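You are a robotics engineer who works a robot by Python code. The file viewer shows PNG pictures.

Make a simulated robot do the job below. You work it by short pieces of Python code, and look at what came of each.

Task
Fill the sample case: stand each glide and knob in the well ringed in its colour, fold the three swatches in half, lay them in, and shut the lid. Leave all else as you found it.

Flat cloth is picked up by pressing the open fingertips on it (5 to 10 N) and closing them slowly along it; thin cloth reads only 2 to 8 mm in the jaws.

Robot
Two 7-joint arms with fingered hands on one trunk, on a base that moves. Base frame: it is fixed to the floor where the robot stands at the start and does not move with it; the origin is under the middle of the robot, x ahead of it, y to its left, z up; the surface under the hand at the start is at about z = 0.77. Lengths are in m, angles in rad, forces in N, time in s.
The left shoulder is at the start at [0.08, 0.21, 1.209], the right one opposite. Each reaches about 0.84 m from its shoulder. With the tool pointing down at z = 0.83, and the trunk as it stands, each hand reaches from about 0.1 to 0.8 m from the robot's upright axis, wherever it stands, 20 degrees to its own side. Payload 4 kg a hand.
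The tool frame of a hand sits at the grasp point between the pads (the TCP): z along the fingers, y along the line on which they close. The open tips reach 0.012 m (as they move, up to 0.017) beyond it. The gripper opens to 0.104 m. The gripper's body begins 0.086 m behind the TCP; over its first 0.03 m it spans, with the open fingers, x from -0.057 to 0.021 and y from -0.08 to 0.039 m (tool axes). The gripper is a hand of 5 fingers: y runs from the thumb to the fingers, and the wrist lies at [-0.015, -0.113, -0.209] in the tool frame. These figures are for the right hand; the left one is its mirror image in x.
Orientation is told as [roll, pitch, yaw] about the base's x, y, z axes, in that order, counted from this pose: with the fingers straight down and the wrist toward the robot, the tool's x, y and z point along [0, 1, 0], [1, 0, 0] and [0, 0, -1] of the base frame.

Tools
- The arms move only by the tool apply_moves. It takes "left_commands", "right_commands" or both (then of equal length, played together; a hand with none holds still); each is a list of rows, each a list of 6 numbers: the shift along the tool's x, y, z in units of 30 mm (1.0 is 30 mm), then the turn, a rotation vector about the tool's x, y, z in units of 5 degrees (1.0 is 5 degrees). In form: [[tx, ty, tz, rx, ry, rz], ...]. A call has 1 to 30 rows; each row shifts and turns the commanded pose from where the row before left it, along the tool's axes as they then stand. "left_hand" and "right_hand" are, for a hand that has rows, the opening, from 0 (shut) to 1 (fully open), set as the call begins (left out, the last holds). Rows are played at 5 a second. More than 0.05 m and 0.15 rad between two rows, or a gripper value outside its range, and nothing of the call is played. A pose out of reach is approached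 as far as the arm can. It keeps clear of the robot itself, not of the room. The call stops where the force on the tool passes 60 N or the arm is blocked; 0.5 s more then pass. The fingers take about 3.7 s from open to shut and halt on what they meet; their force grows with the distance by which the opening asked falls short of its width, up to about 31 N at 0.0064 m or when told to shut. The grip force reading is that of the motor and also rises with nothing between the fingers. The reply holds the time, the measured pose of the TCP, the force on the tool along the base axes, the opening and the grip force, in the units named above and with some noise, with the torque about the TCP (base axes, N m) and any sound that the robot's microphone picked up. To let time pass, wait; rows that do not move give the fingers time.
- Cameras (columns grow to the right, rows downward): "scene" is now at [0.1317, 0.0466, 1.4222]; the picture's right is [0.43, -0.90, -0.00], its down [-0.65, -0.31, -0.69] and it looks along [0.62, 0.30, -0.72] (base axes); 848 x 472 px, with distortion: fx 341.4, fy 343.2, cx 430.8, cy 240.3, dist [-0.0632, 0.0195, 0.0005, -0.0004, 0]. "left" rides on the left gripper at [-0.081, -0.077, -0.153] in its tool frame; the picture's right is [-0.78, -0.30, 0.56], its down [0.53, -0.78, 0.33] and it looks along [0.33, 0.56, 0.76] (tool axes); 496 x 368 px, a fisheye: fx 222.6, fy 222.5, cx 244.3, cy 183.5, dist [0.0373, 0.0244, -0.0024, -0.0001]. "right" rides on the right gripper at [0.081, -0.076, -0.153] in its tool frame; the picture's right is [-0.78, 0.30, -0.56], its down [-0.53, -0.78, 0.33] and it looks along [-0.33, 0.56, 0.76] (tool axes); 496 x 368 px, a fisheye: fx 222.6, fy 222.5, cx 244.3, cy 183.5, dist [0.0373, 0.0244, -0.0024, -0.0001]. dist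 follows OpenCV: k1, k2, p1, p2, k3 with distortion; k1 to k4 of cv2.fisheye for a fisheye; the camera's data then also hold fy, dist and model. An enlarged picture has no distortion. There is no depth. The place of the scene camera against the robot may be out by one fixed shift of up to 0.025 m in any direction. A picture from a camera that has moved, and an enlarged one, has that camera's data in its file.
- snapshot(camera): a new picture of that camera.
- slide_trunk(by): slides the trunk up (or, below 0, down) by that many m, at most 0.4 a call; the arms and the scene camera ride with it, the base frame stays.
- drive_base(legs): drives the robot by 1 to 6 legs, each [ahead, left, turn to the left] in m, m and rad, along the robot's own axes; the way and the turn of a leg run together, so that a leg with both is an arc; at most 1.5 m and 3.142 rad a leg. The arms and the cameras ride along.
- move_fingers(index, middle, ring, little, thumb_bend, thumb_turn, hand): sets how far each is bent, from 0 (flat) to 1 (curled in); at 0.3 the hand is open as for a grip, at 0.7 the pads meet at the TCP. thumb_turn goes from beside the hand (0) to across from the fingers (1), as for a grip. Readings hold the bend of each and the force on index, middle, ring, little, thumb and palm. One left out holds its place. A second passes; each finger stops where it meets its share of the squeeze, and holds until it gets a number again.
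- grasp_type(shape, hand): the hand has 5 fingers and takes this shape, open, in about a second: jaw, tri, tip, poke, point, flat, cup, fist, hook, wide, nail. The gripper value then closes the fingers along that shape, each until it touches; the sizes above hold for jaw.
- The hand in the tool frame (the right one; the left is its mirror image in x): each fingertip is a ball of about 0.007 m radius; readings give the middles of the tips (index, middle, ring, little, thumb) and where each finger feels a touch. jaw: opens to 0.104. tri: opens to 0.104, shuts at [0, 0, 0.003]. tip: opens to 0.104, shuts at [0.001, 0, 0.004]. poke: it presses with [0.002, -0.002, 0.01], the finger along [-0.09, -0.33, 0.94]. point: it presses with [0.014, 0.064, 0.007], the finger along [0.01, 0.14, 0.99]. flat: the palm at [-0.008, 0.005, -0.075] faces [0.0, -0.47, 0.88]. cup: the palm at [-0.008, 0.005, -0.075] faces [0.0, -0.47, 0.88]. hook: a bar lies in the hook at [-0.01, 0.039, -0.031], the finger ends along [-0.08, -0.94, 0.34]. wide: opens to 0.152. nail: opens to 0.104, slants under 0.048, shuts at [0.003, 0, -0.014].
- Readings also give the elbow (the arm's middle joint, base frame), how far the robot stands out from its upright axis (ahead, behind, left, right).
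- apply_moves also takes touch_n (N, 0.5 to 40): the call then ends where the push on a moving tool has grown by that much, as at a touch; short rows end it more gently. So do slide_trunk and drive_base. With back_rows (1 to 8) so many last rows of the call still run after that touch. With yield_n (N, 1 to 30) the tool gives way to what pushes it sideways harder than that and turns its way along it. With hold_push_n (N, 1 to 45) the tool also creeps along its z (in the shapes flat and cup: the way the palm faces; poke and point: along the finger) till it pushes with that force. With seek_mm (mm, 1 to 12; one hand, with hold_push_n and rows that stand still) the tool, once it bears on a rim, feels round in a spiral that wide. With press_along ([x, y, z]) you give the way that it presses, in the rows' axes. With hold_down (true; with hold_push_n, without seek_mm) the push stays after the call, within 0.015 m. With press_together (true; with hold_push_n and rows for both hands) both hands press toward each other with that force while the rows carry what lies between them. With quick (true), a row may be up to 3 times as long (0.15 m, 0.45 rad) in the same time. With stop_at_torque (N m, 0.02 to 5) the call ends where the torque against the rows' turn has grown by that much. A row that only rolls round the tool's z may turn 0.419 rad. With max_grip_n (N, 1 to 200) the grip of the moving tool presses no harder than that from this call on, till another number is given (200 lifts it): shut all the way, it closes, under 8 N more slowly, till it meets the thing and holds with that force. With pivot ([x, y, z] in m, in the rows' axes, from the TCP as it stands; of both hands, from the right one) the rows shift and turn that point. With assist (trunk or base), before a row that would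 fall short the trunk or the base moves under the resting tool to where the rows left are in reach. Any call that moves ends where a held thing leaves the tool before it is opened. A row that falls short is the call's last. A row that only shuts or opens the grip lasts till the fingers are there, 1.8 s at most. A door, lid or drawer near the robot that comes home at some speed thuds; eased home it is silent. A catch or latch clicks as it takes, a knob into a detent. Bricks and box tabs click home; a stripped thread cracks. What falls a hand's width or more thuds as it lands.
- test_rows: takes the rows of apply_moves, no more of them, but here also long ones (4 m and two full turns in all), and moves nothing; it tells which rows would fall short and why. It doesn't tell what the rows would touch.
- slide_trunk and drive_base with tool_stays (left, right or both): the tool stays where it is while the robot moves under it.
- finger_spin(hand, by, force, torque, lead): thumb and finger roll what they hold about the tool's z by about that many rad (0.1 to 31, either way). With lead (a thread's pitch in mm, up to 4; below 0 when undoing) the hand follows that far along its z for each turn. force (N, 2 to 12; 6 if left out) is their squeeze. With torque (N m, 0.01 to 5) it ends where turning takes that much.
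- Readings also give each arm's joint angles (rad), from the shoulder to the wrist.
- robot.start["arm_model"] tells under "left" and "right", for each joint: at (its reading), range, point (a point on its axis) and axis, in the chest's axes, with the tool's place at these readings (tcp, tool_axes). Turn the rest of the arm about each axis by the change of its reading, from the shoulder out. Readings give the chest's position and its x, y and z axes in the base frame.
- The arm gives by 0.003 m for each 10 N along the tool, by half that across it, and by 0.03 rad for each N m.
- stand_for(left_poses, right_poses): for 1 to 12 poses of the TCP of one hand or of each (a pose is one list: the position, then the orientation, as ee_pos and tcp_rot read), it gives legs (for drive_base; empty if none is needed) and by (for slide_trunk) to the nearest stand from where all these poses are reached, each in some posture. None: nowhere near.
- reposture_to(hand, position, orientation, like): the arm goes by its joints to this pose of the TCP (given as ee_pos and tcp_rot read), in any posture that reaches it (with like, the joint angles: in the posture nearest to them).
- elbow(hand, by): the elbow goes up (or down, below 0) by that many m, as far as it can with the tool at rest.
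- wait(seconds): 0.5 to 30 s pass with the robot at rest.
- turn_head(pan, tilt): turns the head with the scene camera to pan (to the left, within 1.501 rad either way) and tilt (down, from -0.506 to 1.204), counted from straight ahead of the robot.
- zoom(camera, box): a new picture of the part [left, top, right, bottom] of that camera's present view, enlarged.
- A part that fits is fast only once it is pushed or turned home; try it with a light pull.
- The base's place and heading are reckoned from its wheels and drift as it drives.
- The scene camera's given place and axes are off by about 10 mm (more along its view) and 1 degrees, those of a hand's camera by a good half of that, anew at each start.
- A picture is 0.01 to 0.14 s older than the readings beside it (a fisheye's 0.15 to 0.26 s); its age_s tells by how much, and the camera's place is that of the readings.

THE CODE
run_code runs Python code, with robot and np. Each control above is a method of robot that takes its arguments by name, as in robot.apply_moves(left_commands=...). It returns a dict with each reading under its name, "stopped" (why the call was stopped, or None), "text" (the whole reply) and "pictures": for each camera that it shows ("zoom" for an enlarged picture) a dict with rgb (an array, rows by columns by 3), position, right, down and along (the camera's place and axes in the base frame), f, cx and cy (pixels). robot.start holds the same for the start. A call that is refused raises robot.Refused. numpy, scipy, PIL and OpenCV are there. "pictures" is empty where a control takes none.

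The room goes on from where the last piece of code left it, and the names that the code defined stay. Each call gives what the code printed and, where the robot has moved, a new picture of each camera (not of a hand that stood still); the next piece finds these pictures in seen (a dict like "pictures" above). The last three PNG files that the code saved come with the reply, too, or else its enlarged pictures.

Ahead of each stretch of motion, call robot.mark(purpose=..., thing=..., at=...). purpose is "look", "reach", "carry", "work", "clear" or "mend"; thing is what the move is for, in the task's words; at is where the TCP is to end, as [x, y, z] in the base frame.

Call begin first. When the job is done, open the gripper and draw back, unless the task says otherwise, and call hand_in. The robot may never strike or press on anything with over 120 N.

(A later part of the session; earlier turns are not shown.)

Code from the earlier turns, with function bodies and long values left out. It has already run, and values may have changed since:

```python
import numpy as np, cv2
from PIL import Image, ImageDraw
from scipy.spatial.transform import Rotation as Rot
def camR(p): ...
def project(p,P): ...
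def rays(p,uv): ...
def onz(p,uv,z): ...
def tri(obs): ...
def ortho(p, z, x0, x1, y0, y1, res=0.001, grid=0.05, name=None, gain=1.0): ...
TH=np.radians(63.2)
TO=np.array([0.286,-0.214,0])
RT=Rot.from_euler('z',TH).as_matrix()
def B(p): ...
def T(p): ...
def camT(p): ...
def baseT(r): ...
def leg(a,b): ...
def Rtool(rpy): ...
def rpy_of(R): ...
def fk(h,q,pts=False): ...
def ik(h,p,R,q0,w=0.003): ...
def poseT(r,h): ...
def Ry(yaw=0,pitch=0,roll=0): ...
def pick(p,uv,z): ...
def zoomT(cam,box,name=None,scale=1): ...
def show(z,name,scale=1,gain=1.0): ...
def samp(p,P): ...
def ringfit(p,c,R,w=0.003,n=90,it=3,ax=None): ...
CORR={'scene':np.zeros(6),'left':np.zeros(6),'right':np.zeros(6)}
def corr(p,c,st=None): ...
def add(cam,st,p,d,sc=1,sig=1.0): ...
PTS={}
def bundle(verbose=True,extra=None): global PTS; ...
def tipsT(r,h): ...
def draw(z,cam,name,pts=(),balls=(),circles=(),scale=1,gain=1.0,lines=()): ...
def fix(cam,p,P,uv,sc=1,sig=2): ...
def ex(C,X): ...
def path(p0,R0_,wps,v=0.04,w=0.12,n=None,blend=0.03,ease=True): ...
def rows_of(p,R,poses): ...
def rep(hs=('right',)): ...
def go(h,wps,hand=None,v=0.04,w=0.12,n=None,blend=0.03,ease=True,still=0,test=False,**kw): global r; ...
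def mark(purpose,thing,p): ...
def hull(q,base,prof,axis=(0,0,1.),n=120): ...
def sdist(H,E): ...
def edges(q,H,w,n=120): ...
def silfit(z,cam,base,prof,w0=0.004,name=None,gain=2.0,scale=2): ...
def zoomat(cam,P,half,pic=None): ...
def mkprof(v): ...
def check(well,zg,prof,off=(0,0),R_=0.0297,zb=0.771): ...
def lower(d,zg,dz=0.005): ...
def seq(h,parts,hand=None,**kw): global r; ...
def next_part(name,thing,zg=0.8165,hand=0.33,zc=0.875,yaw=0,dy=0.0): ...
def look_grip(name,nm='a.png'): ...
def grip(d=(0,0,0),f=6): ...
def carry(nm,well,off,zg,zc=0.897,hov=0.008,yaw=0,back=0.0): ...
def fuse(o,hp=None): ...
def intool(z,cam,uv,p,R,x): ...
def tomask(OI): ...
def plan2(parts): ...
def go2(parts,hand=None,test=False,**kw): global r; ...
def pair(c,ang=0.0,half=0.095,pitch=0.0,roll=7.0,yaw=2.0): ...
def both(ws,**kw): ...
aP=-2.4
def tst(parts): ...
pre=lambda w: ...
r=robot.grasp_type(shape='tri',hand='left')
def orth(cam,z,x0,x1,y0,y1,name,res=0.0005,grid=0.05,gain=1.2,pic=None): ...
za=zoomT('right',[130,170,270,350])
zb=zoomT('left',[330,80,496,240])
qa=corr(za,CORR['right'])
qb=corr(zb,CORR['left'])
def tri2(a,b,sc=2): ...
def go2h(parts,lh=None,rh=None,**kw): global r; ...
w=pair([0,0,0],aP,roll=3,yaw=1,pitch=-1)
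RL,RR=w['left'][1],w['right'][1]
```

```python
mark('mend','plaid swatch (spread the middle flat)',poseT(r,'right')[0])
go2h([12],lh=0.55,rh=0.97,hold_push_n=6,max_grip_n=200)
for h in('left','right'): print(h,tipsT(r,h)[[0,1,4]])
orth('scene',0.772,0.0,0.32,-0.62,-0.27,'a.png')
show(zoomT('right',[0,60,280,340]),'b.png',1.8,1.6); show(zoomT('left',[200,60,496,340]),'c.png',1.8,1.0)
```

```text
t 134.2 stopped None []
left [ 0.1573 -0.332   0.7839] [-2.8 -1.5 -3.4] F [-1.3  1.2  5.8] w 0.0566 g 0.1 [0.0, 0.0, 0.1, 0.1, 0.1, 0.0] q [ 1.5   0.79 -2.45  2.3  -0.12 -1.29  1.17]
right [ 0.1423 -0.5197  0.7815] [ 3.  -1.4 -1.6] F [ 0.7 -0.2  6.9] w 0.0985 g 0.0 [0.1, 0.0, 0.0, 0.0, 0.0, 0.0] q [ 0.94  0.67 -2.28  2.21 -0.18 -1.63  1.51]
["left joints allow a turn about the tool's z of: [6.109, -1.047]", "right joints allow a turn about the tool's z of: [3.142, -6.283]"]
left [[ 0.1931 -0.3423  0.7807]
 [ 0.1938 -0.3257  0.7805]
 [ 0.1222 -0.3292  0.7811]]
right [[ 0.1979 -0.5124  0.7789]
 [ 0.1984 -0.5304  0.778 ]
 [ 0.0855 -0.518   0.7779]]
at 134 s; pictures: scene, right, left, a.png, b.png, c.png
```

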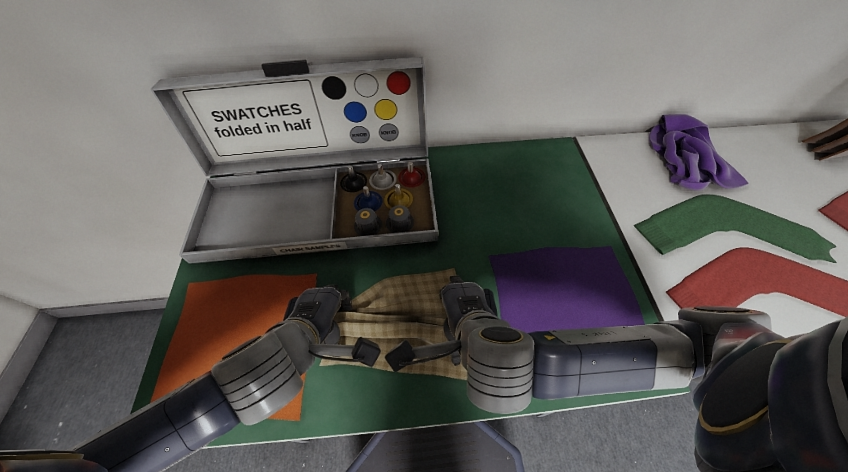

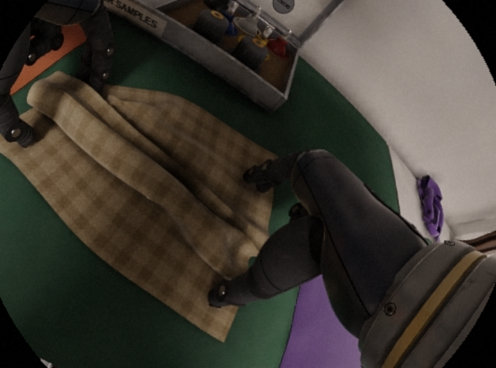

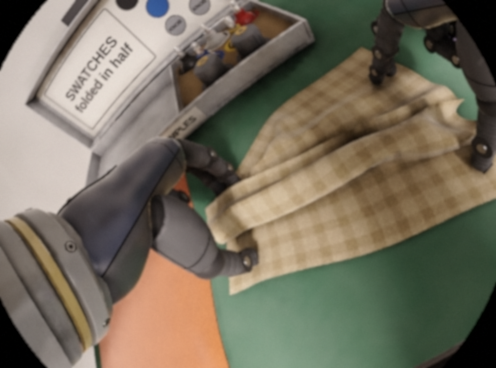

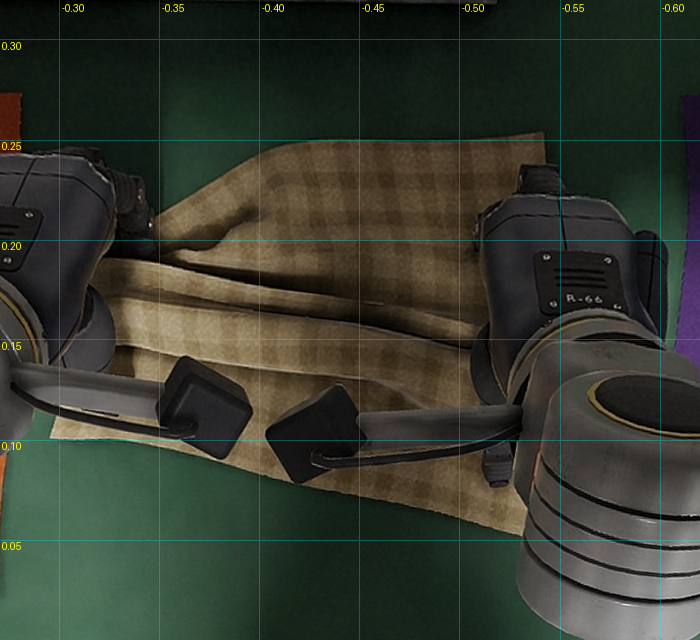

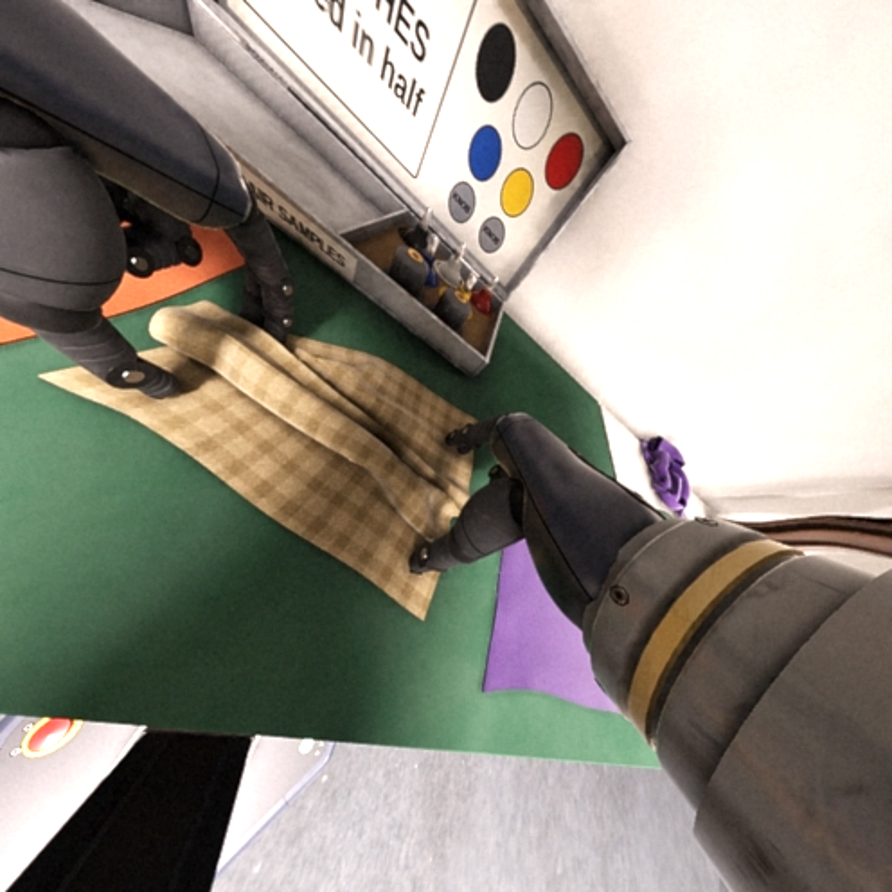

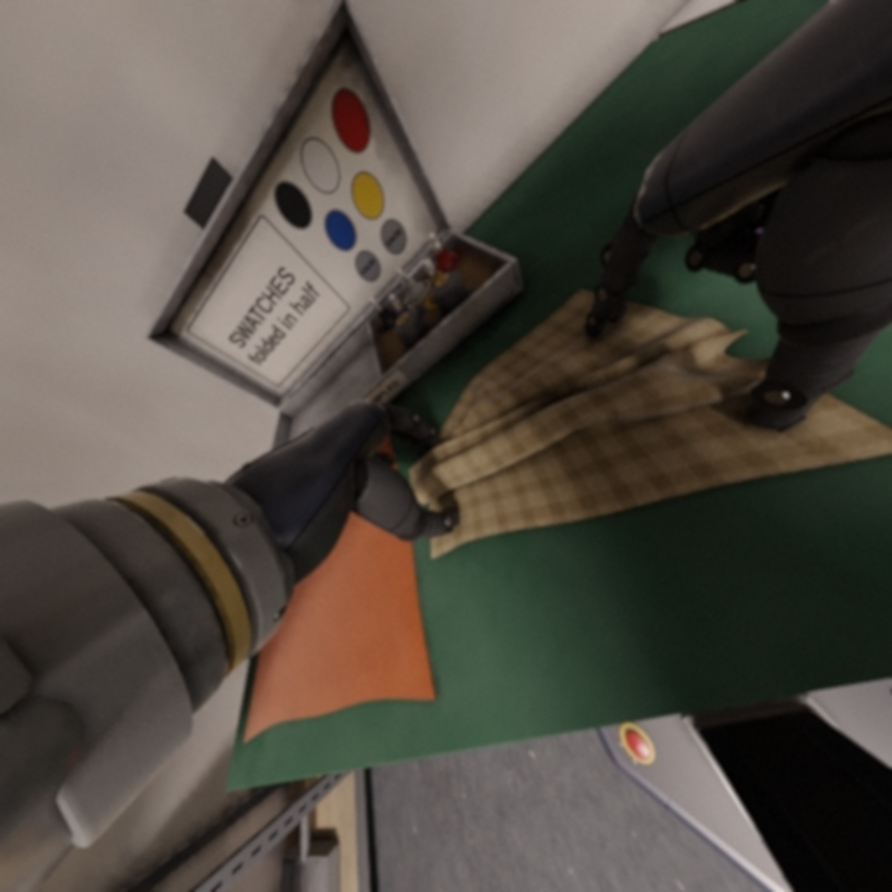

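```python
cO=np.array([0.1554,-0.1535]); aO=-2.66
def pr(c,z,a,**k):
    kw=dict(roll=3.5,yaw=1,pitch=-1,half=0.094); kw.update(k); return pair([c[0],c[1],z],a,**kw)
up={h:(poseT(r,h)[0]+[0,0,0.05],poseT(r,h)[1]) for h in('left','right')}
parts=[both([up,pr(cO,0.832,aO),pr(cO,0.7875,aO)],v=0.03,blend=0.02),1]
tst(parts)
mark('reach','orange swatch',pr(cO,0.783,aO)['right'][0])
up1={h:(poseT(r,h)[0]+[0,0,0.035],poseT(r,h)[1]) for h in('left','right')}
go2h([both([up1],n=2,ease=False)])
up={h:(poseT(r,h)[0]+[0.003,0.03,0.015],poseT(r,h)[1]) for h in('left','right')}
go2h([both([up,pr(cO,0.832,aO),pr(cO,0.7875,aO)],v=0.028,blend=0.02),1],lh=0.27,rh=0.27)
for h in('left','right'): print(h,tipsT(r,h)[[0,1,4]])
orth('scene',0.772,0.0,0.32,-0.62,-0.27,'a.png');
```

```text
["left hand would fall short: row 12 (row 12: the arm would meet the robot's body; short by 0.018 m and 0.0 rad; another posture of the arm reaches the "]
t 135.5 stopped None []
left [ 0.1582 -0.3318  0.8156] [-2.8 -1.  -3.5] F [ 1.5  0.9 -0.1] w 0.057 g 0.0 [0.1, 0.0, 0.0, 0.2, 0.0, 0.0] q [ 1.46  0.76 -2.33  2.38 -0.02 -1.4   1.09]
right [ 0.1419 -0.5193  0.8137] [ 3.  -1.  -1.6] F [-0.3 -0.8 -0.9] w 0.0973 g 0.0 [0.1, 0.0, 0.1, 0.0, 0.0, 0.1] q [ 0.9   0.64 -2.16  2.29 -0.14 -1.74  1.42]
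["left joints allow a turn about the tool's z of: [1.047, -0.873]", "right joints allow a turn about the tool's z of: [2.618, -4.363]"]
t 138.3 stopped None []
left [ 0.16   -0.0944  0.8305] [-3.3 -0.9 -3.5] F [ 0.6  0.9 -0.2] w 0.0271 g 0.1 [0.0, 0.0, 0.0, 0.1, 0.0, 0.1] q [ 1.82  1.8  -2.3   2.14  0.77 -0.22  0.82]
right [ 0.1497 -0.2654  0.8324] [ 3.2 -1.  -1.7] F [ 0.7 -2.9 -3. ] w 0.0281 g 0.3 [0.0, 0.0, 0.0, 0.0, 0.0, 0.0] q [-0.62  0.78 -1.05  1.5  -0.01 -1.9   1.58]
["left hand out of reach, approached as far as the arm can: row 11 (row 11: the arm would meet the robot's body; short by 0.018 m and 0.0 rad)", "left joints allow a turn about the tool's z of: [0.0, 0.0]", "right joints allow a turn about the tool's z of: [0.175, -4.363]"]
left [[ 0.181  -0.1048  0.8273]
 [ 0.1817 -0.0869  0.8261]
 [ 0.1386 -0.0932  0.8272]]
right [[ 0.1706 -0.2582  0.8293]
 [ 0.1707 -0.275   0.8285]
 [ 0.1275 -0.2646  0.8293]]
at 138 s; pictures: scene, right, left, a.png
```

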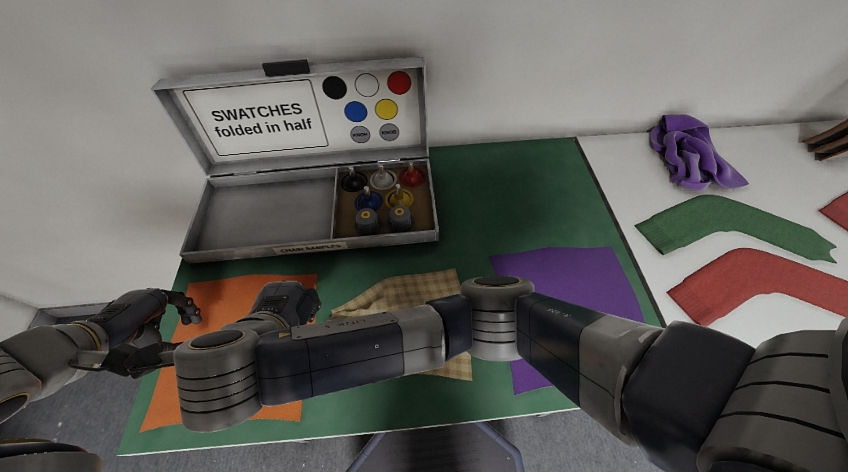

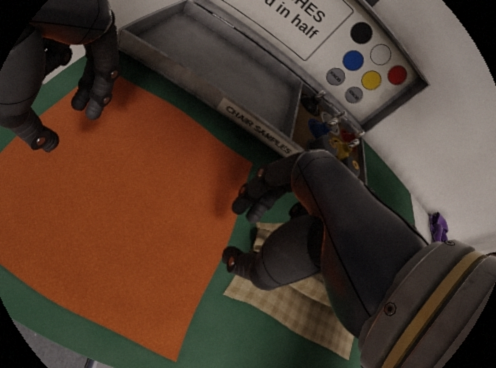

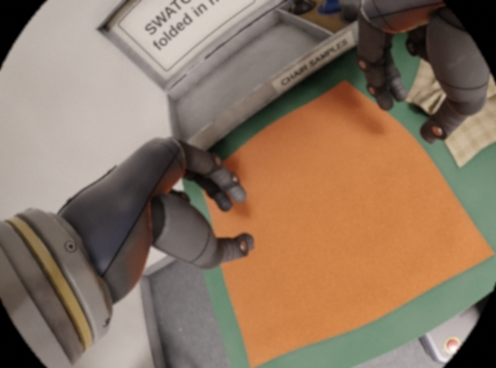

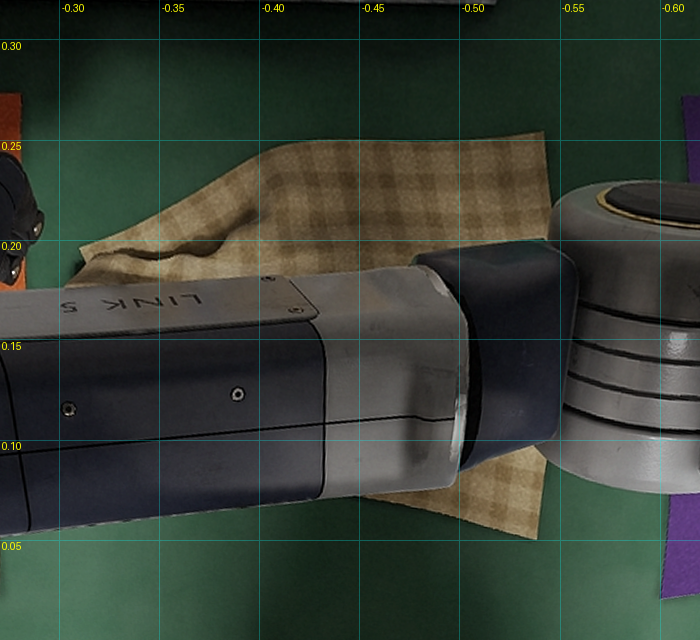

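```python
print(baseT(r), r['left_elbow'])
mark('reach','orange swatch',poseT(r,'right')[0])
r=robot.drive_base(legs=[leg(baseT(r),[-0.235,-0.265,0])],tool_stays='both'); rep(('left','right')); print(baseT(r),T(r['left_elbow']),T(r['right_elbow']))
```

```text
[-0.1618 -0.4513 -0.003 ] [0.187, -0.347, 1.236]
t 142.8 stopped None []
left [ 0.1623 -0.0926  0.8297] [-3.9 -0.8 -3.1] F [-0.9  0.2 -0.4] w 0.0271 g 0.0 [0.0, 0.1, 0.0, 0.1, 0.0, 0.0] q [ 1.27  1.17 -2.    2.22  0.43 -1.13  1.17]
right [ 0.1533 -0.2634  0.8317] [ 3.2 -1.  -1.2] F [-1.2  0.4 -3.1] w 0.0281 g 0.1 [0.1, 0.0, 0.0, 0.1, 0.0, 0.0] q [ 0.29  0.44 -1.32  2.   -0.14 -1.75  1.08]
[-0.2295 -0.275   0.002 ] [-0.0876  0.2112  1.044 ] [-0.0367 -0.535   0.881 ]
at 143 s; pictures: scene, right
```

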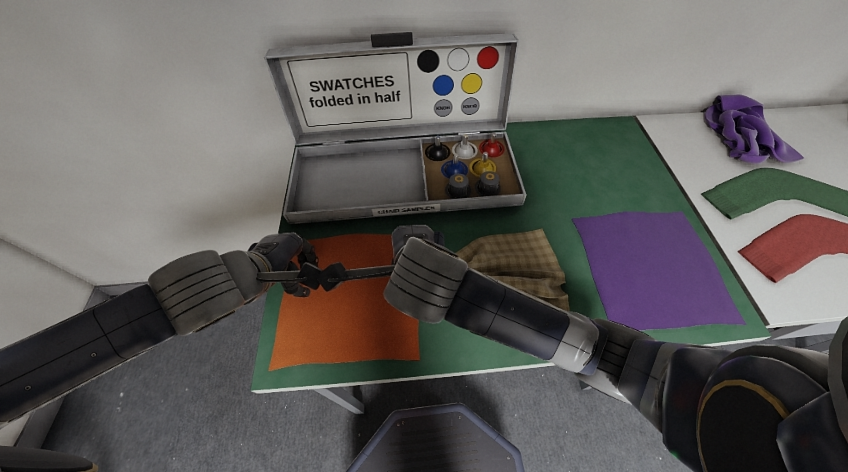

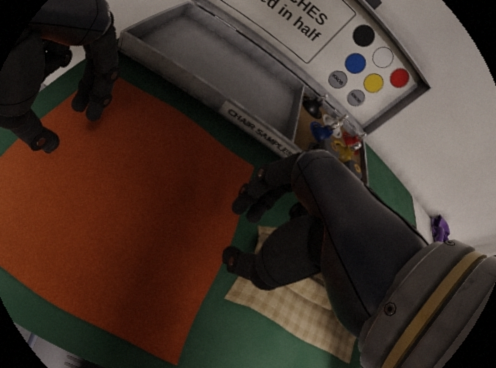

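```python
def reloc(apply=True):
    global TO,TH,RT
    z=zoomat('scene',[0.42,-0.415,0.79],0.11); q=corr(z,CORR['scene']); D=[]
    for n in ['black','white','red','blue','yellow']:
        c,R_,e,fr=ringfit(q,PTS['w_'+n],0.0298,0.004); print(n,((c-PTS['w_'+n])*1e3).round(1),round(R_,4),round(fr,2))
    return z
z=reloc()
pic=orth('scene',0.771,-0.03,0.56,-0.62,0.03,'a.png',res=0.0007)
ortho(corr(camT(robot.snapshot(camera='left')['pictures']['left']),CORR['left']),0.771,-0.03,0.36,-0.36,0.03,res=0.0006,name='b.png')
ortho(corr(camT(robot.snapshot(camera='right')['pictures']['right']),CORR['right']),0.771,-0.03,0.36,-0.36,0.03,res=0.0006,name='c.png',gain=1.5)
print({k:PTS[k] for k in PTS if k[:2]=='or'})
```

```text
black [ 0.5 -2.3  0. ] 0.0298 0.91
white [ 0.8 -2.5  0. ] 0.03 0.89
red [ 0.7 -2.6  0. ] 0.0299 0.87
blue [ 0.7 -2.3  0. ] 0.0299 0.77
yellow [0.6 1.2 0. ] 0.0268 0.52
{'or_fl': array([ 0.2824, -0.0324,  0.7698]), 'or_fr': array([ 0.2721, -0.2806,  0.77  ]), 'or_nl': array([ 0.0315, -0.0199,  0.7699]), 'or_nr': array([ 0.0217, -0.2687,  0.7689])}
at 143 s; pictures: a.png, b.png, c.png
```

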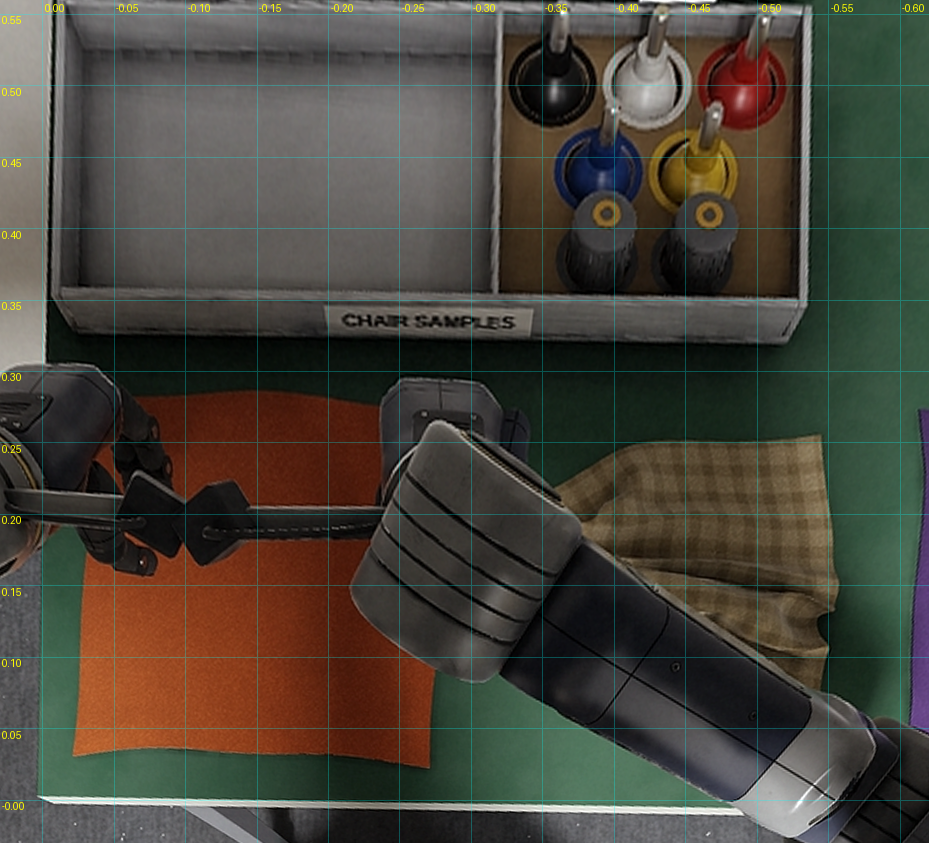

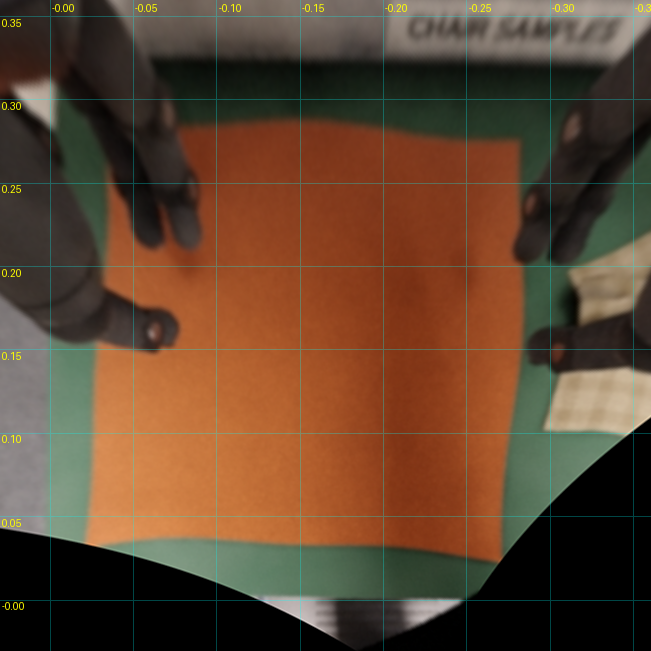

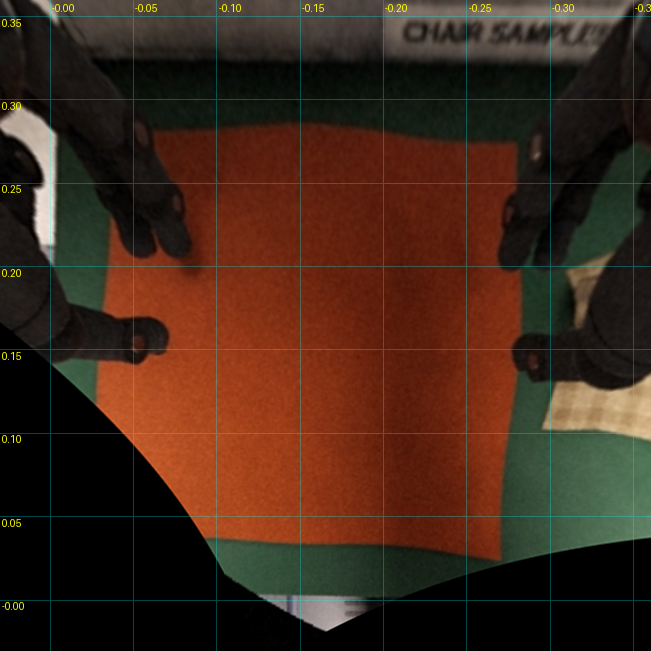

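```python
cO=np.array([0.156,-0.1555])
parts=[both([pr(cO,0.812,aO),pr(cO,0.7865,aO)],v=0.018,blend=0.01)]
tst(parts)
mark('reach','orange swatch',pr(cO,0.783,aO)['right'][0])
go2h(parts)
assert 'out of reach' not in r['text']
go2h([5],hold_push_n=6)
for h in('left','right'): print(h,tipsT(r,h)[[0,1,4]])
mark('work','orange swatch (pinch on its middle line)',poseT(r,'right')[0])
go2h([8],lh=0,rh=0,hold_push_n=6,max_grip_n=200)
for h in('left','right'): print(h,tipsT(r,h)[[0,1,4]])
def looks():
    z=zoomat('right',poseT(r,'right')[0],0.06); show(z,'a.png',1.4,1.7)
    z=zoomat('left',poseT(r,'left')[0],0.06); show(z,'b.png',1.4,1.1)
looks()
ortho(corr(camT(robot.snapshot(camera='left')['pictures']['left']),CORR['left']),0.771,-0.03,0.36,-0.36,0.03,res=0.0006,name='c.png');
```

```text
['every row is in reach']
t 144.2 stopped None []
left [ 0.1596 -0.0621  0.7868] [-3.4 -0.8 -3.6] F [ 0.7 -0.3  0.6] w 0.0271 g 0.0 [0.0, 0.1, 0.0, 0.0, 0.0, 0.1] q [ 1.42  1.15 -2.14  2.13  0.34 -0.94  1.1 ]
right [ 0.1513 -0.2494  0.7864] [ 3.5 -0.9 -1.7] F [-0.8 -0.5  0.9] w 0.0281 g 0.1 [0.1, 0.0, 0.1, 0.0, 0.0, 0.0] q [ 0.34  0.34 -1.4   1.89 -0.23 -1.6   1.12]
["left joints allow a turn about the tool's z of: [0.698, -1.222]", "right joints allow a turn about the tool's z of: [0.698, -4.363]"]
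t 145.7 stopped None []
left [ 0.1602 -0.0624  0.7827] [-3.4 -0.7 -3.7] F [-0.4  0.8  5.5] w 0.0286 g 0.1 [0.0, 0.0, 0.0, 0.0, 0.0, 0.0] q [ 1.42  1.14 -2.15  2.12  0.33 -0.93  1.1 ]
right [ 0.1515 -0.2498  0.7825] [ 3.6 -0.9 -1.7] F [-0.9 -0.6  4.1] w 0.0283 g 0.0 [0.1, 0.0, 0.0, 0.0, 0.1, 0.0] q [ 0.35  0.33 -1.41  1.88 -0.24 -1.58  1.12]
["left joints allow a turn about the tool's z of: [0.698, -1.222]", "right joints allow a turn about the tool's z of: [0.698, -4.363]"]
left [[ 0.1811 -0.0729  0.7794]
 [ 0.1819 -0.055   0.7782]
 [ 0.1388 -0.0611  0.7794]]
right [[ 0.1724 -0.2426  0.7794]
 [ 0.1725 -0.2594  0.7785]
 [ 0.1293 -0.249   0.7794]]
t 148.2 stopped stopped in row 1 (right hand): the held thing left the tool; the commanded pose is now the measured one []
left [ 0.1601 -0.0636  0.7834] [-3.5 -1.  -3.7] F [-2.1  1.3  4. ] w 0.0 g 9.8 [0.0, 0.1, 0.0, 0.0, 0.0, 0.0] q [ 1.42  1.13 -2.15  2.12  0.32 -0.93  1.1 ]
right [ 0.1512 -0.2504  0.7824] [ 3.6 -1.  -1.8] F [-1.2 -1.3  5.8] w 0.0 g 0.1 [0.0, 0.1, 0.0, 0.0, 0.1, 0.0] q [ 0.35  0.33 -1.41  1.88 -0.25 -1.58  1.12]
["left joints allow a turn about the tool's z of: [0.698, -1.222]", "right joints allow a turn about the tool's z of: [0.698, -4.363]", 'stopped in row 1 (right hand): the held thing left the tool; the commanded pose is now the measured one']
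left [[ 0.1611 -0.0731  0.7806]
 [ 0.1644 -0.056   0.7791]
 [ 0.1528 -0.0623  0.7795]]
right [[ 0.1544 -0.2402  0.7792]
 [ 0.1514 -0.2594  0.7781]
 [ 0.1449 -0.2491  0.779 ]]
at 148 s; pictures: scene, right, left, a.png, b.png, c.png
```

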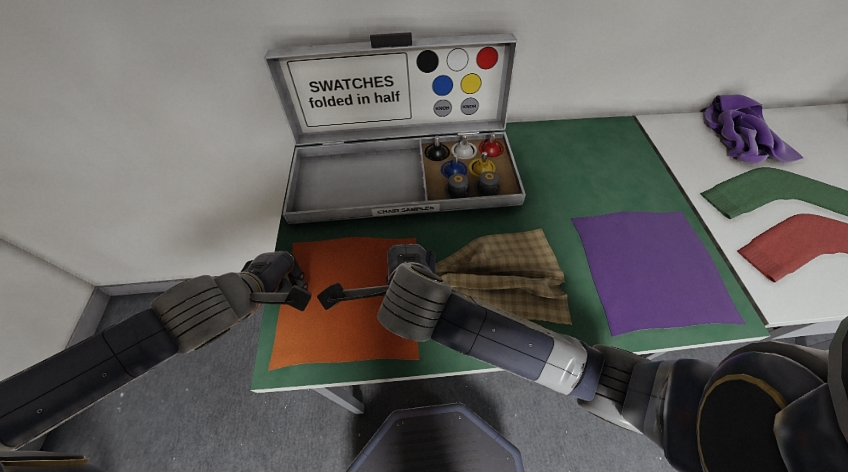

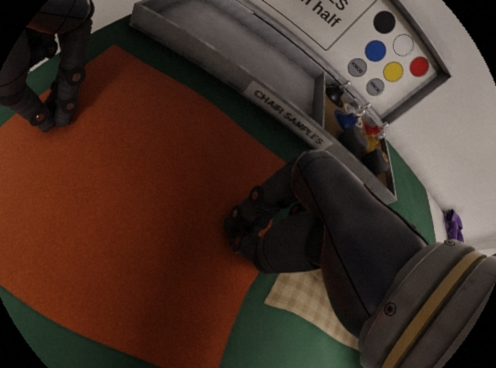

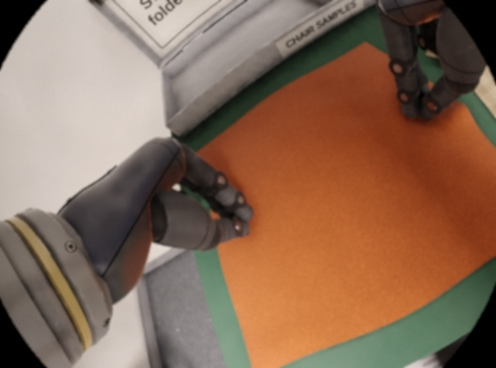

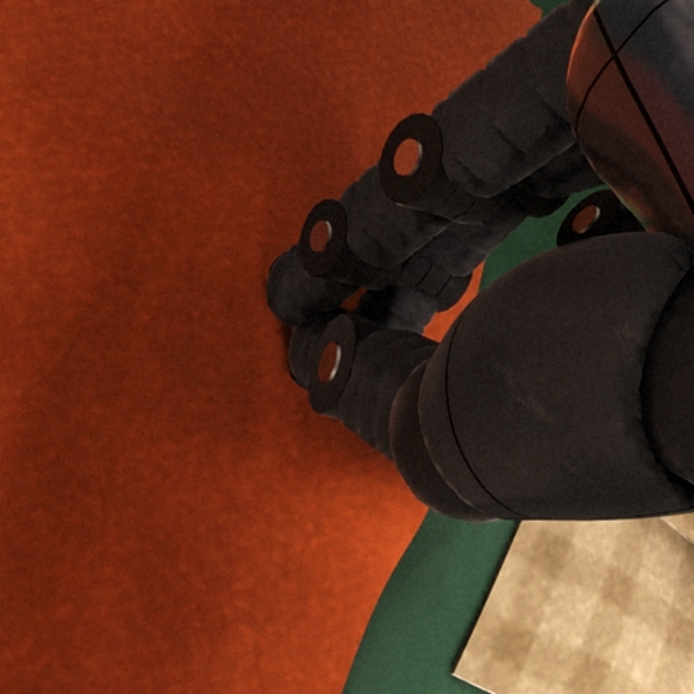

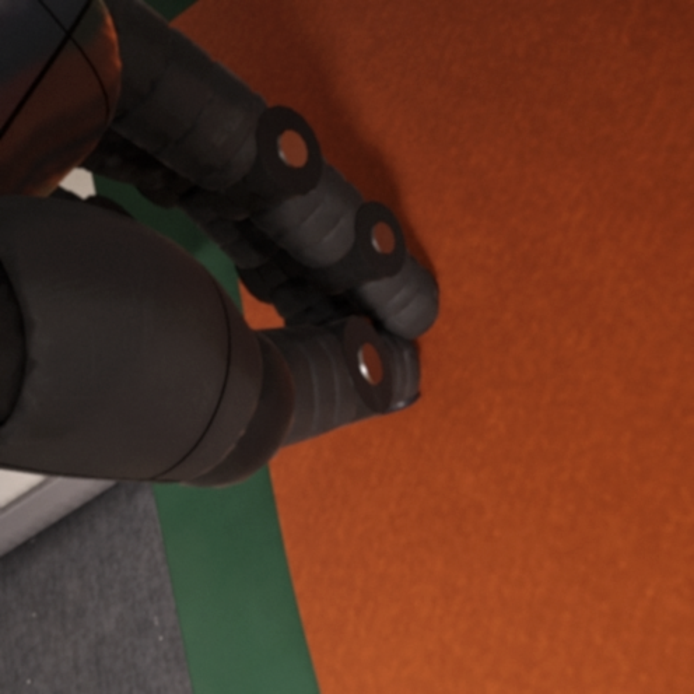

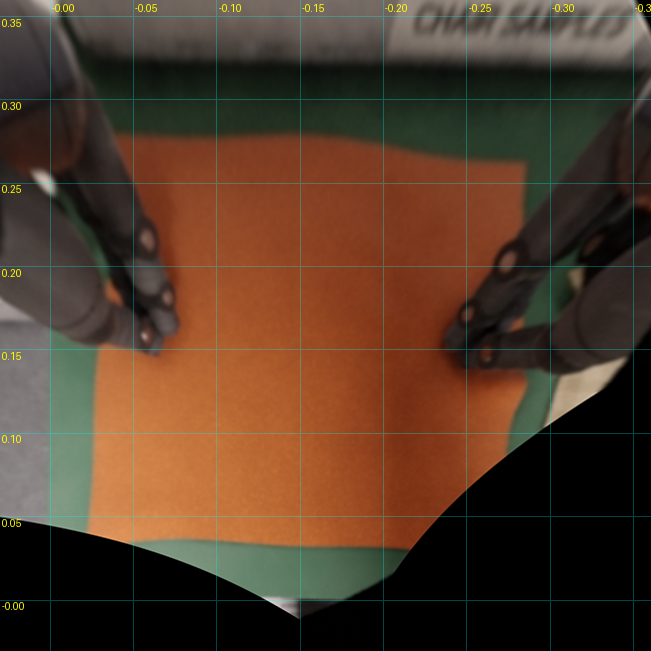

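```python
def level(h,bias=0.0002,z=None,xy=None):
    """pose turned about the tool's x so that the thumb tip is as low as the lowest finger"""
    p,R=poseT(r,h); t=np.array(r[h+'_fingertips']); W=t@R.T; i=int(W[:2,2].argmin())
    a=(W[4,2]-W[i,2]+bias)/(t[i,1]-t[4,1])
    R2=Rot.from_rotvec(-a*R[:,0]).as_matrix()@R; W2=t@R2.T
    print(h,'pitch by',round(-np.degrees(a),2),W2[[0,1,4],2])
    return R2
cl={'left':[0.1565,-0.061],'right':[0.141,-0.251]}
mark('mend','orange swatch (pinch again, wider)',[*cl['right'],0.783])
w=pr(cO,0.79,-3.5,pitch=-1.5)
go2h([dict(n=2,**{h:[(poseT(r,h)[0]+[0,0,0.009],None)] for h in cl})])
go2h([dict(n=5,**{h:[([*cl[h],0.788],w[h][1])] for h in cl}),3],lh=0.46,rh=0.46)
Rl={h:level(h) for h in cl}
go2h([dict(n=2,**{h:[([*cl[h],0.7845],Rl[h])] for h in cl}),4],hold_push_n=9)
for h in('left','right'): print(h,tipsT(r,h)[[0,1,4]],np.array(r[h+'_ft_torque'])@RT)
looks()
```

```text
t 149.2 stopped None []
left [ 0.1607 -0.0624  0.7905] [-3.5 -1.1 -3.7] F [-0.   0.5 -1.4] w 0.0 g 28.3 [0.1, 0.1, 0.0, 0.0, 0.0, 0.0] q [ 1.42  1.15 -2.13  2.14  0.34 -0.94  1.1 ]
right [ 0.1511 -0.2492  0.7892] [ 3.5 -0.9 -1.7] F [-0.3 -1.  -1.3] w 0.0 g 30.6 [0.0, 0.0, 0.0, 0.1, 0.0, 0.1] q [ 0.32  0.35 -1.39  1.89 -0.23 -1.61  1.12]
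["left joints allow a turn about the tool's z of: [0.698, -1.222]", "right joints allow a turn about the tool's z of: [0.524, -4.363]"]
t 151.0 stopped None []
left [ 0.1568 -0.0611  0.7881] [-3.6 -1.5 -4.2] F [ 0.2 -0.4  0.5] w 0.0475 g 0.1 [0.0, 0.1, 0.0, 0.0, 0.0, 0.0] q [ 1.45  1.15 -2.16  2.15  0.32 -0.92  1.09]
right [ 0.1416 -0.2504  0.7878] [ 3.5 -1.3 -2.2] F [-1.9 -2.1 -2. ] w 0.0474 g 0.1 [0.0, 0.0, 0.0, 0.1, 0.0, 0.0] q [ 0.35  0.3  -1.43  1.91 -0.28 -1.62  1.12]
["left joints allow a turn about the tool's z of: [0.698, -1.222]", "right joints allow a turn about the tool's z of: [0.524, -4.538]"]
left pitch by 0.21 [-0.003  -0.0044 -0.0046]
right pitch by -0.14 [-0.0025 -0.0045 -0.0047]
t 152.7 stopped None []
left [ 0.1562 -0.0621  0.7833] [-3.6 -1.3 -4.3] F [0.5 0.3 9.8] w 0.0472 g 0.1 [0.0, 0.0, 0.1, 0.0, 0.1, 0.0] q [ 1.44  1.14 -2.17  2.13  0.32 -0.92  1.09]
right [ 0.1407 -0.251   0.7826] [ 3.8 -1.5 -2.7] F [-1.6 -1.6  8.5] w 0.0484 g 0.0 [0.0, 0.0, 0.1, 0.0, 0.0, 0.0] q [ 0.38  0.28 -1.45  1.9  -0.31 -1.59  1.12]
["left joints allow a turn about the tool's z of: [0.698, -1.222]", "right joints allow a turn about the tool's z of: [0.698, -4.538]"]
left [[ 0.1869 -0.073   0.7804]
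 [ 0.1883 -0.0557  0.7798]
 [ 0.1248 -0.0603  0.7797]] [0.1364 0.5506 0.05  ]
right [[ 0.1724 -0.2431  0.7801]
 [ 0.1705 -0.2614  0.7781]
 [ 0.1085 -0.2477  0.7787]] [ 0.6008 -0.3687  0.01  ]
at 153 s; pictures: scene, right, left, a.png, b.png
```

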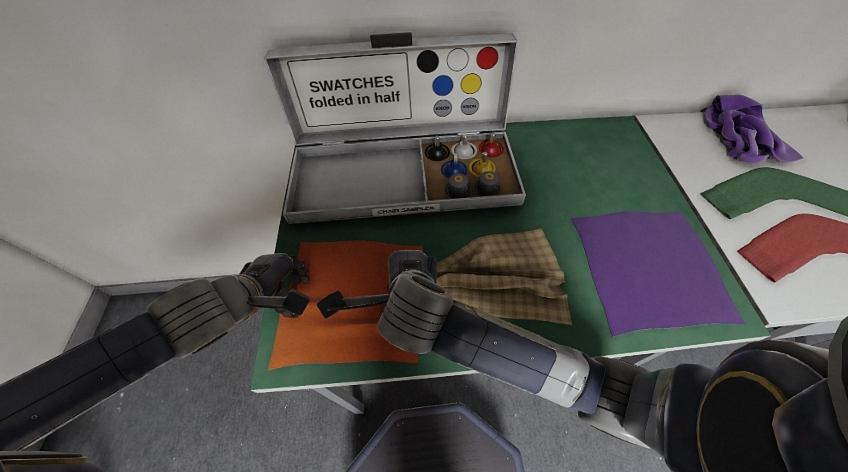

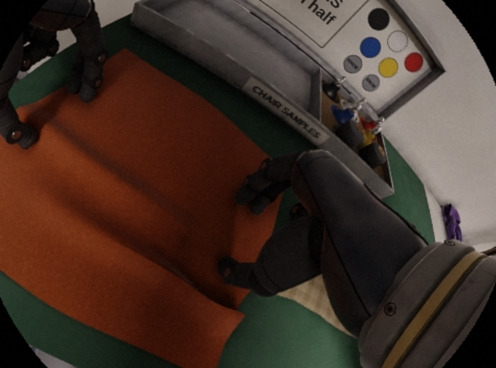

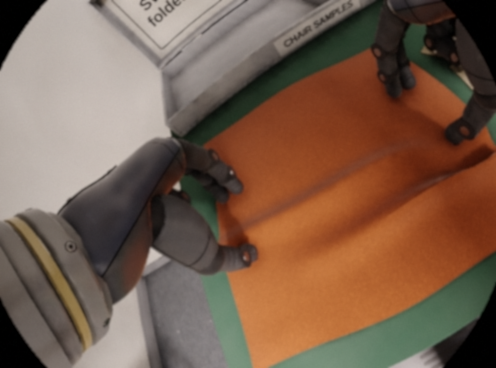

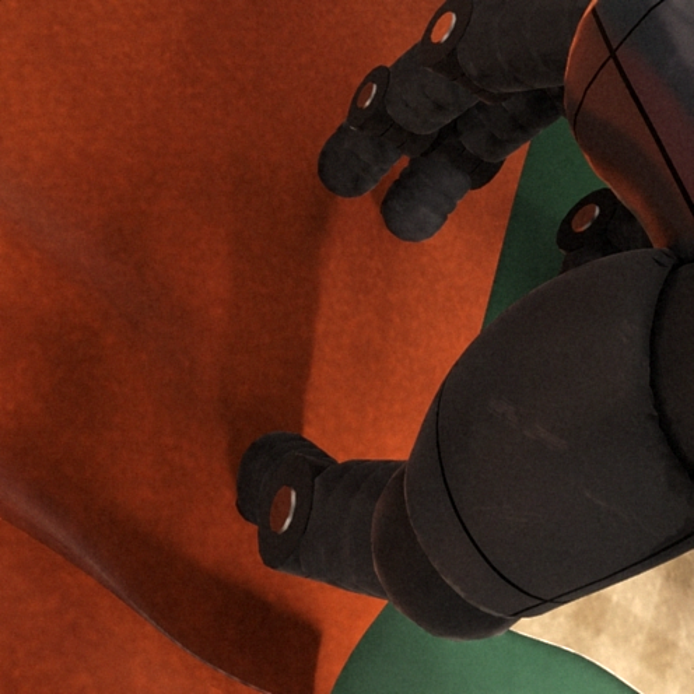

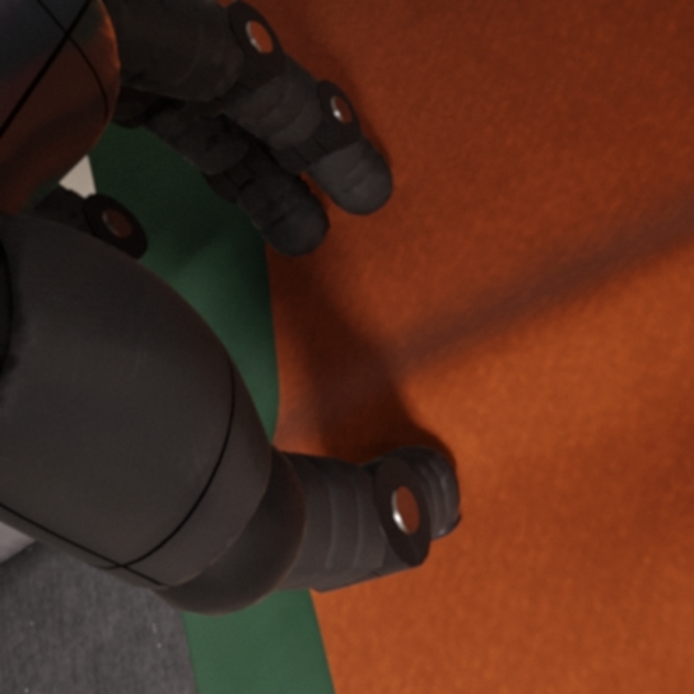

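```python
def snapT(c): return corr(camT(robot.snapshot(camera=c)['pictures'][c]),CORR[c])
def ohand(x0=-0.0,x1=0.33,y0=-0.33,y1=0.0,z=0.772,res=0.0005):
    A=ortho(snapT('left'),z,x0,x1,y0,y1,res=res,grid=0.02); Bm=ortho(snapT('right'),z,x0,x1,y0,y1,res=res,grid=0.02,gain=1.6)
    I=Image.new('RGB',(A.size[0]*2,A.size[1])); I.paste(A,(0,0)); I.paste(Bm,(A.size[0],0)); I.save('c.png')
ohand()
```

```text
at 153 s; pictures: c.png
```

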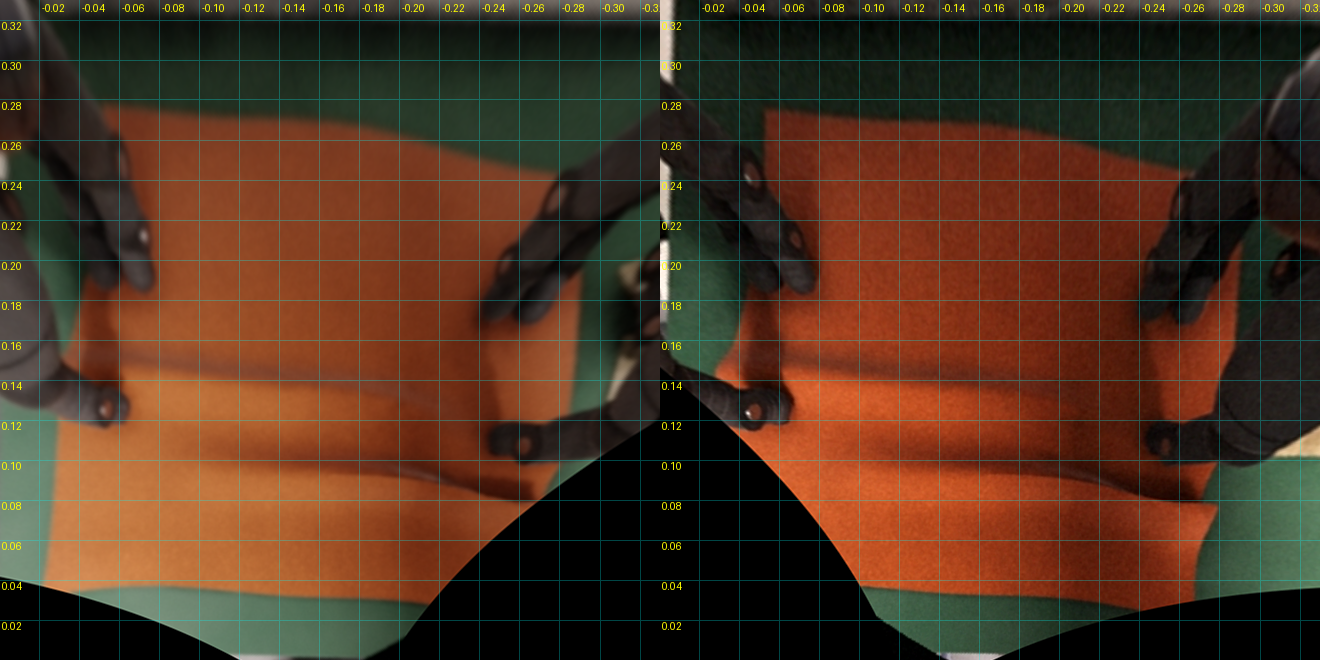

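```python
p,R=poseT(r,'right'); R2=level('right',bias=0.0003)
mark('mend','orange swatch (centre the right pinch)',[0.126,-0.249,0.783])
go2h([dict(right=[(p+[0,0,0.02],None),([0.126,-0.249,0.802],R2),([0.126,-0.249,0.7855],None)],n=6,blend=0.005)])
go2h([5],hold_push_n=9)
for h in('left','right'): print(h,tipsT(r,h)[[0,1,4]])
ohand()
```

```text
right pitch by -0.82 [-0.002  -0.0041 -0.0044]
t 154.4 stopped None []
left [ 0.1562 -0.0615  0.783 ] [-3.5 -1.3 -4.3] F [0.4 1.1 8.1] w 0.0474 g 0.0 [0.0, 0.0, 0.1, 0.1, 0.1, 0.0] q [ 1.44  1.14 -2.17  2.13  0.31 -0.91  1.09]
right [ 0.1261 -0.2496  0.783 ] [ 3.6 -2.2 -2.7] F [-2.3 -1.4  4.2] w 0.049 g 0.0 [0.0, 0.0, 0.0, 0.1, 0.0, 0.0] q [ 0.43  0.22 -1.51  1.93 -0.38 -1.6   1.11]
["left joints allow a turn about the tool's z of: [0.698, -1.222]", "right joints allow a turn about the tool's z of: [0.524, -4.538]"]
t 155.9 stopped None []
left [ 0.1559 -0.0618  0.7832] [-3.6 -1.  -4.4] F [0.5 1.5 7.1] w 0.0469 g 0.0 [0.0, 0.0, 0.0, 0.0, 0.1, 0.0] q [ 1.44  1.14 -2.16  2.13  0.33 -0.91  1.08]
right [ 0.1254 -0.2493  0.7834] [ 3.9 -2.2 -2.6] F [-2.5 -1.3  9.8] w 0.0474 g 0.1 [0.1, 0.0, 0.0, 0.0, 0.0, 0.1] q [ 0.44  0.21 -1.52  1.93 -0.38 -1.59  1.11]
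["left joints allow a turn about the tool's z of: [0.698, -1.222]", "right joints allow a turn about the tool's z of: [0.524, -4.538]"]
left [[ 0.1866 -0.0728  0.7801]
 [ 0.1882 -0.0558  0.7788]
 [ 0.1245 -0.0599  0.7798]]
right [[ 0.1571 -0.2413  0.7813]
 [ 0.1552 -0.2597  0.7792]
 [ 0.0939 -0.2476  0.778 ]]
at 156 s; pictures: scene, right, c.png
```

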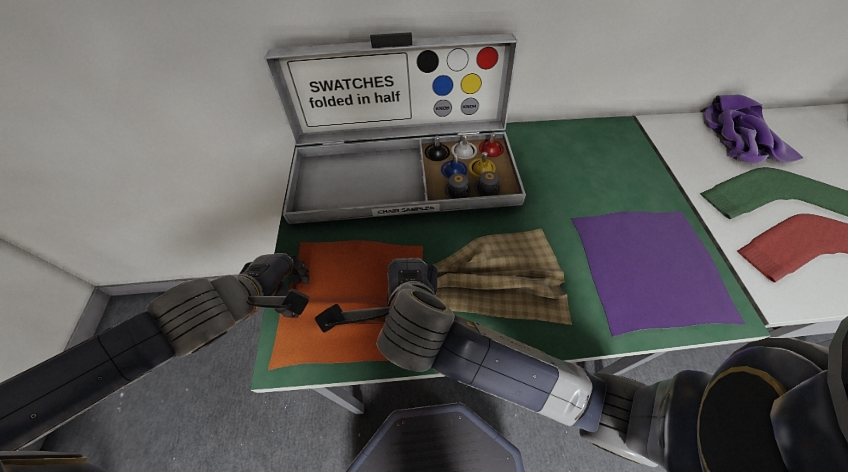

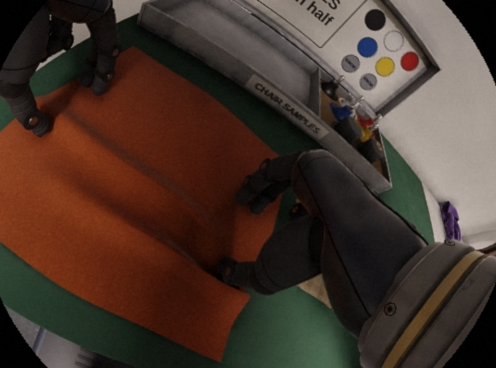

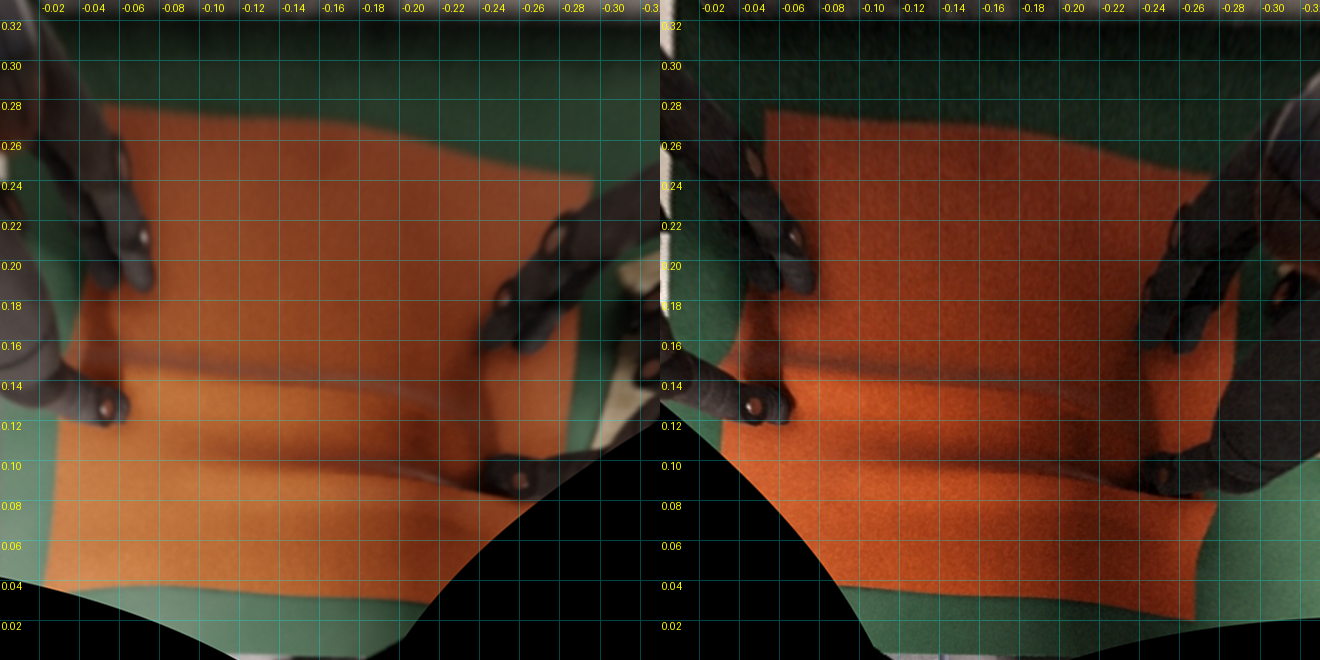

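```python
mark('work','orange swatch (pinch on its middle line)',poseT(r,'right')[0])
pl,_=poseT(r,'left'); prr,_=poseT(r,'right')
go2h([dict(n=2,left=[(pl,Ry(-4.4,-1.6,-3.5))],right=[(prr,Ry(-2.6,-1.8,3.7))]),4],lh=0.2,rh=0.2,hold_push_n=9)
for h in('left','right'): print(h,tipsT(r,h)[[0,1,4]])
looks(); ohand()
```

```text
t 157.6 stopped None []
left [ 0.1568 -0.0625  0.7813] [-3.5 -2.1 -4.7] F [0.9 0.9 9.8] w 0.0089 g 2.0 [0.1, 0.0, 0.1, 0.1, 0.0, 0.0] q [ 1.46  1.13 -2.18  2.13  0.28 -0.9   1.09]
right [ 0.1267 -0.2491  0.7793] [ 3.4 -2.1 -2.6] F [-1.4 -1.3  1.4] w 0.0144 g 8.8 [0.0, 0.0, 0.0, 0.0, 0.0, 0.1] q [ 0.43  0.22 -1.51  1.92 -0.38 -1.59  1.11]
["left joints allow a turn about the tool's z of: [0.873, -1.222]", "right joints allow a turn about the tool's z of: [0.524, -4.538]"]
left [[ 0.163  -0.0726  0.7791]
 [ 0.1647 -0.0536  0.7788]
 [ 0.1479 -0.0633  0.7796]]
right [[ 0.1333 -0.2416  0.7773]
 [ 0.1324 -0.259   0.7786]
 [ 0.1205 -0.2473  0.7802]]
at 158 s; pictures: scene, right, left, a.png, b.png, c.png
```

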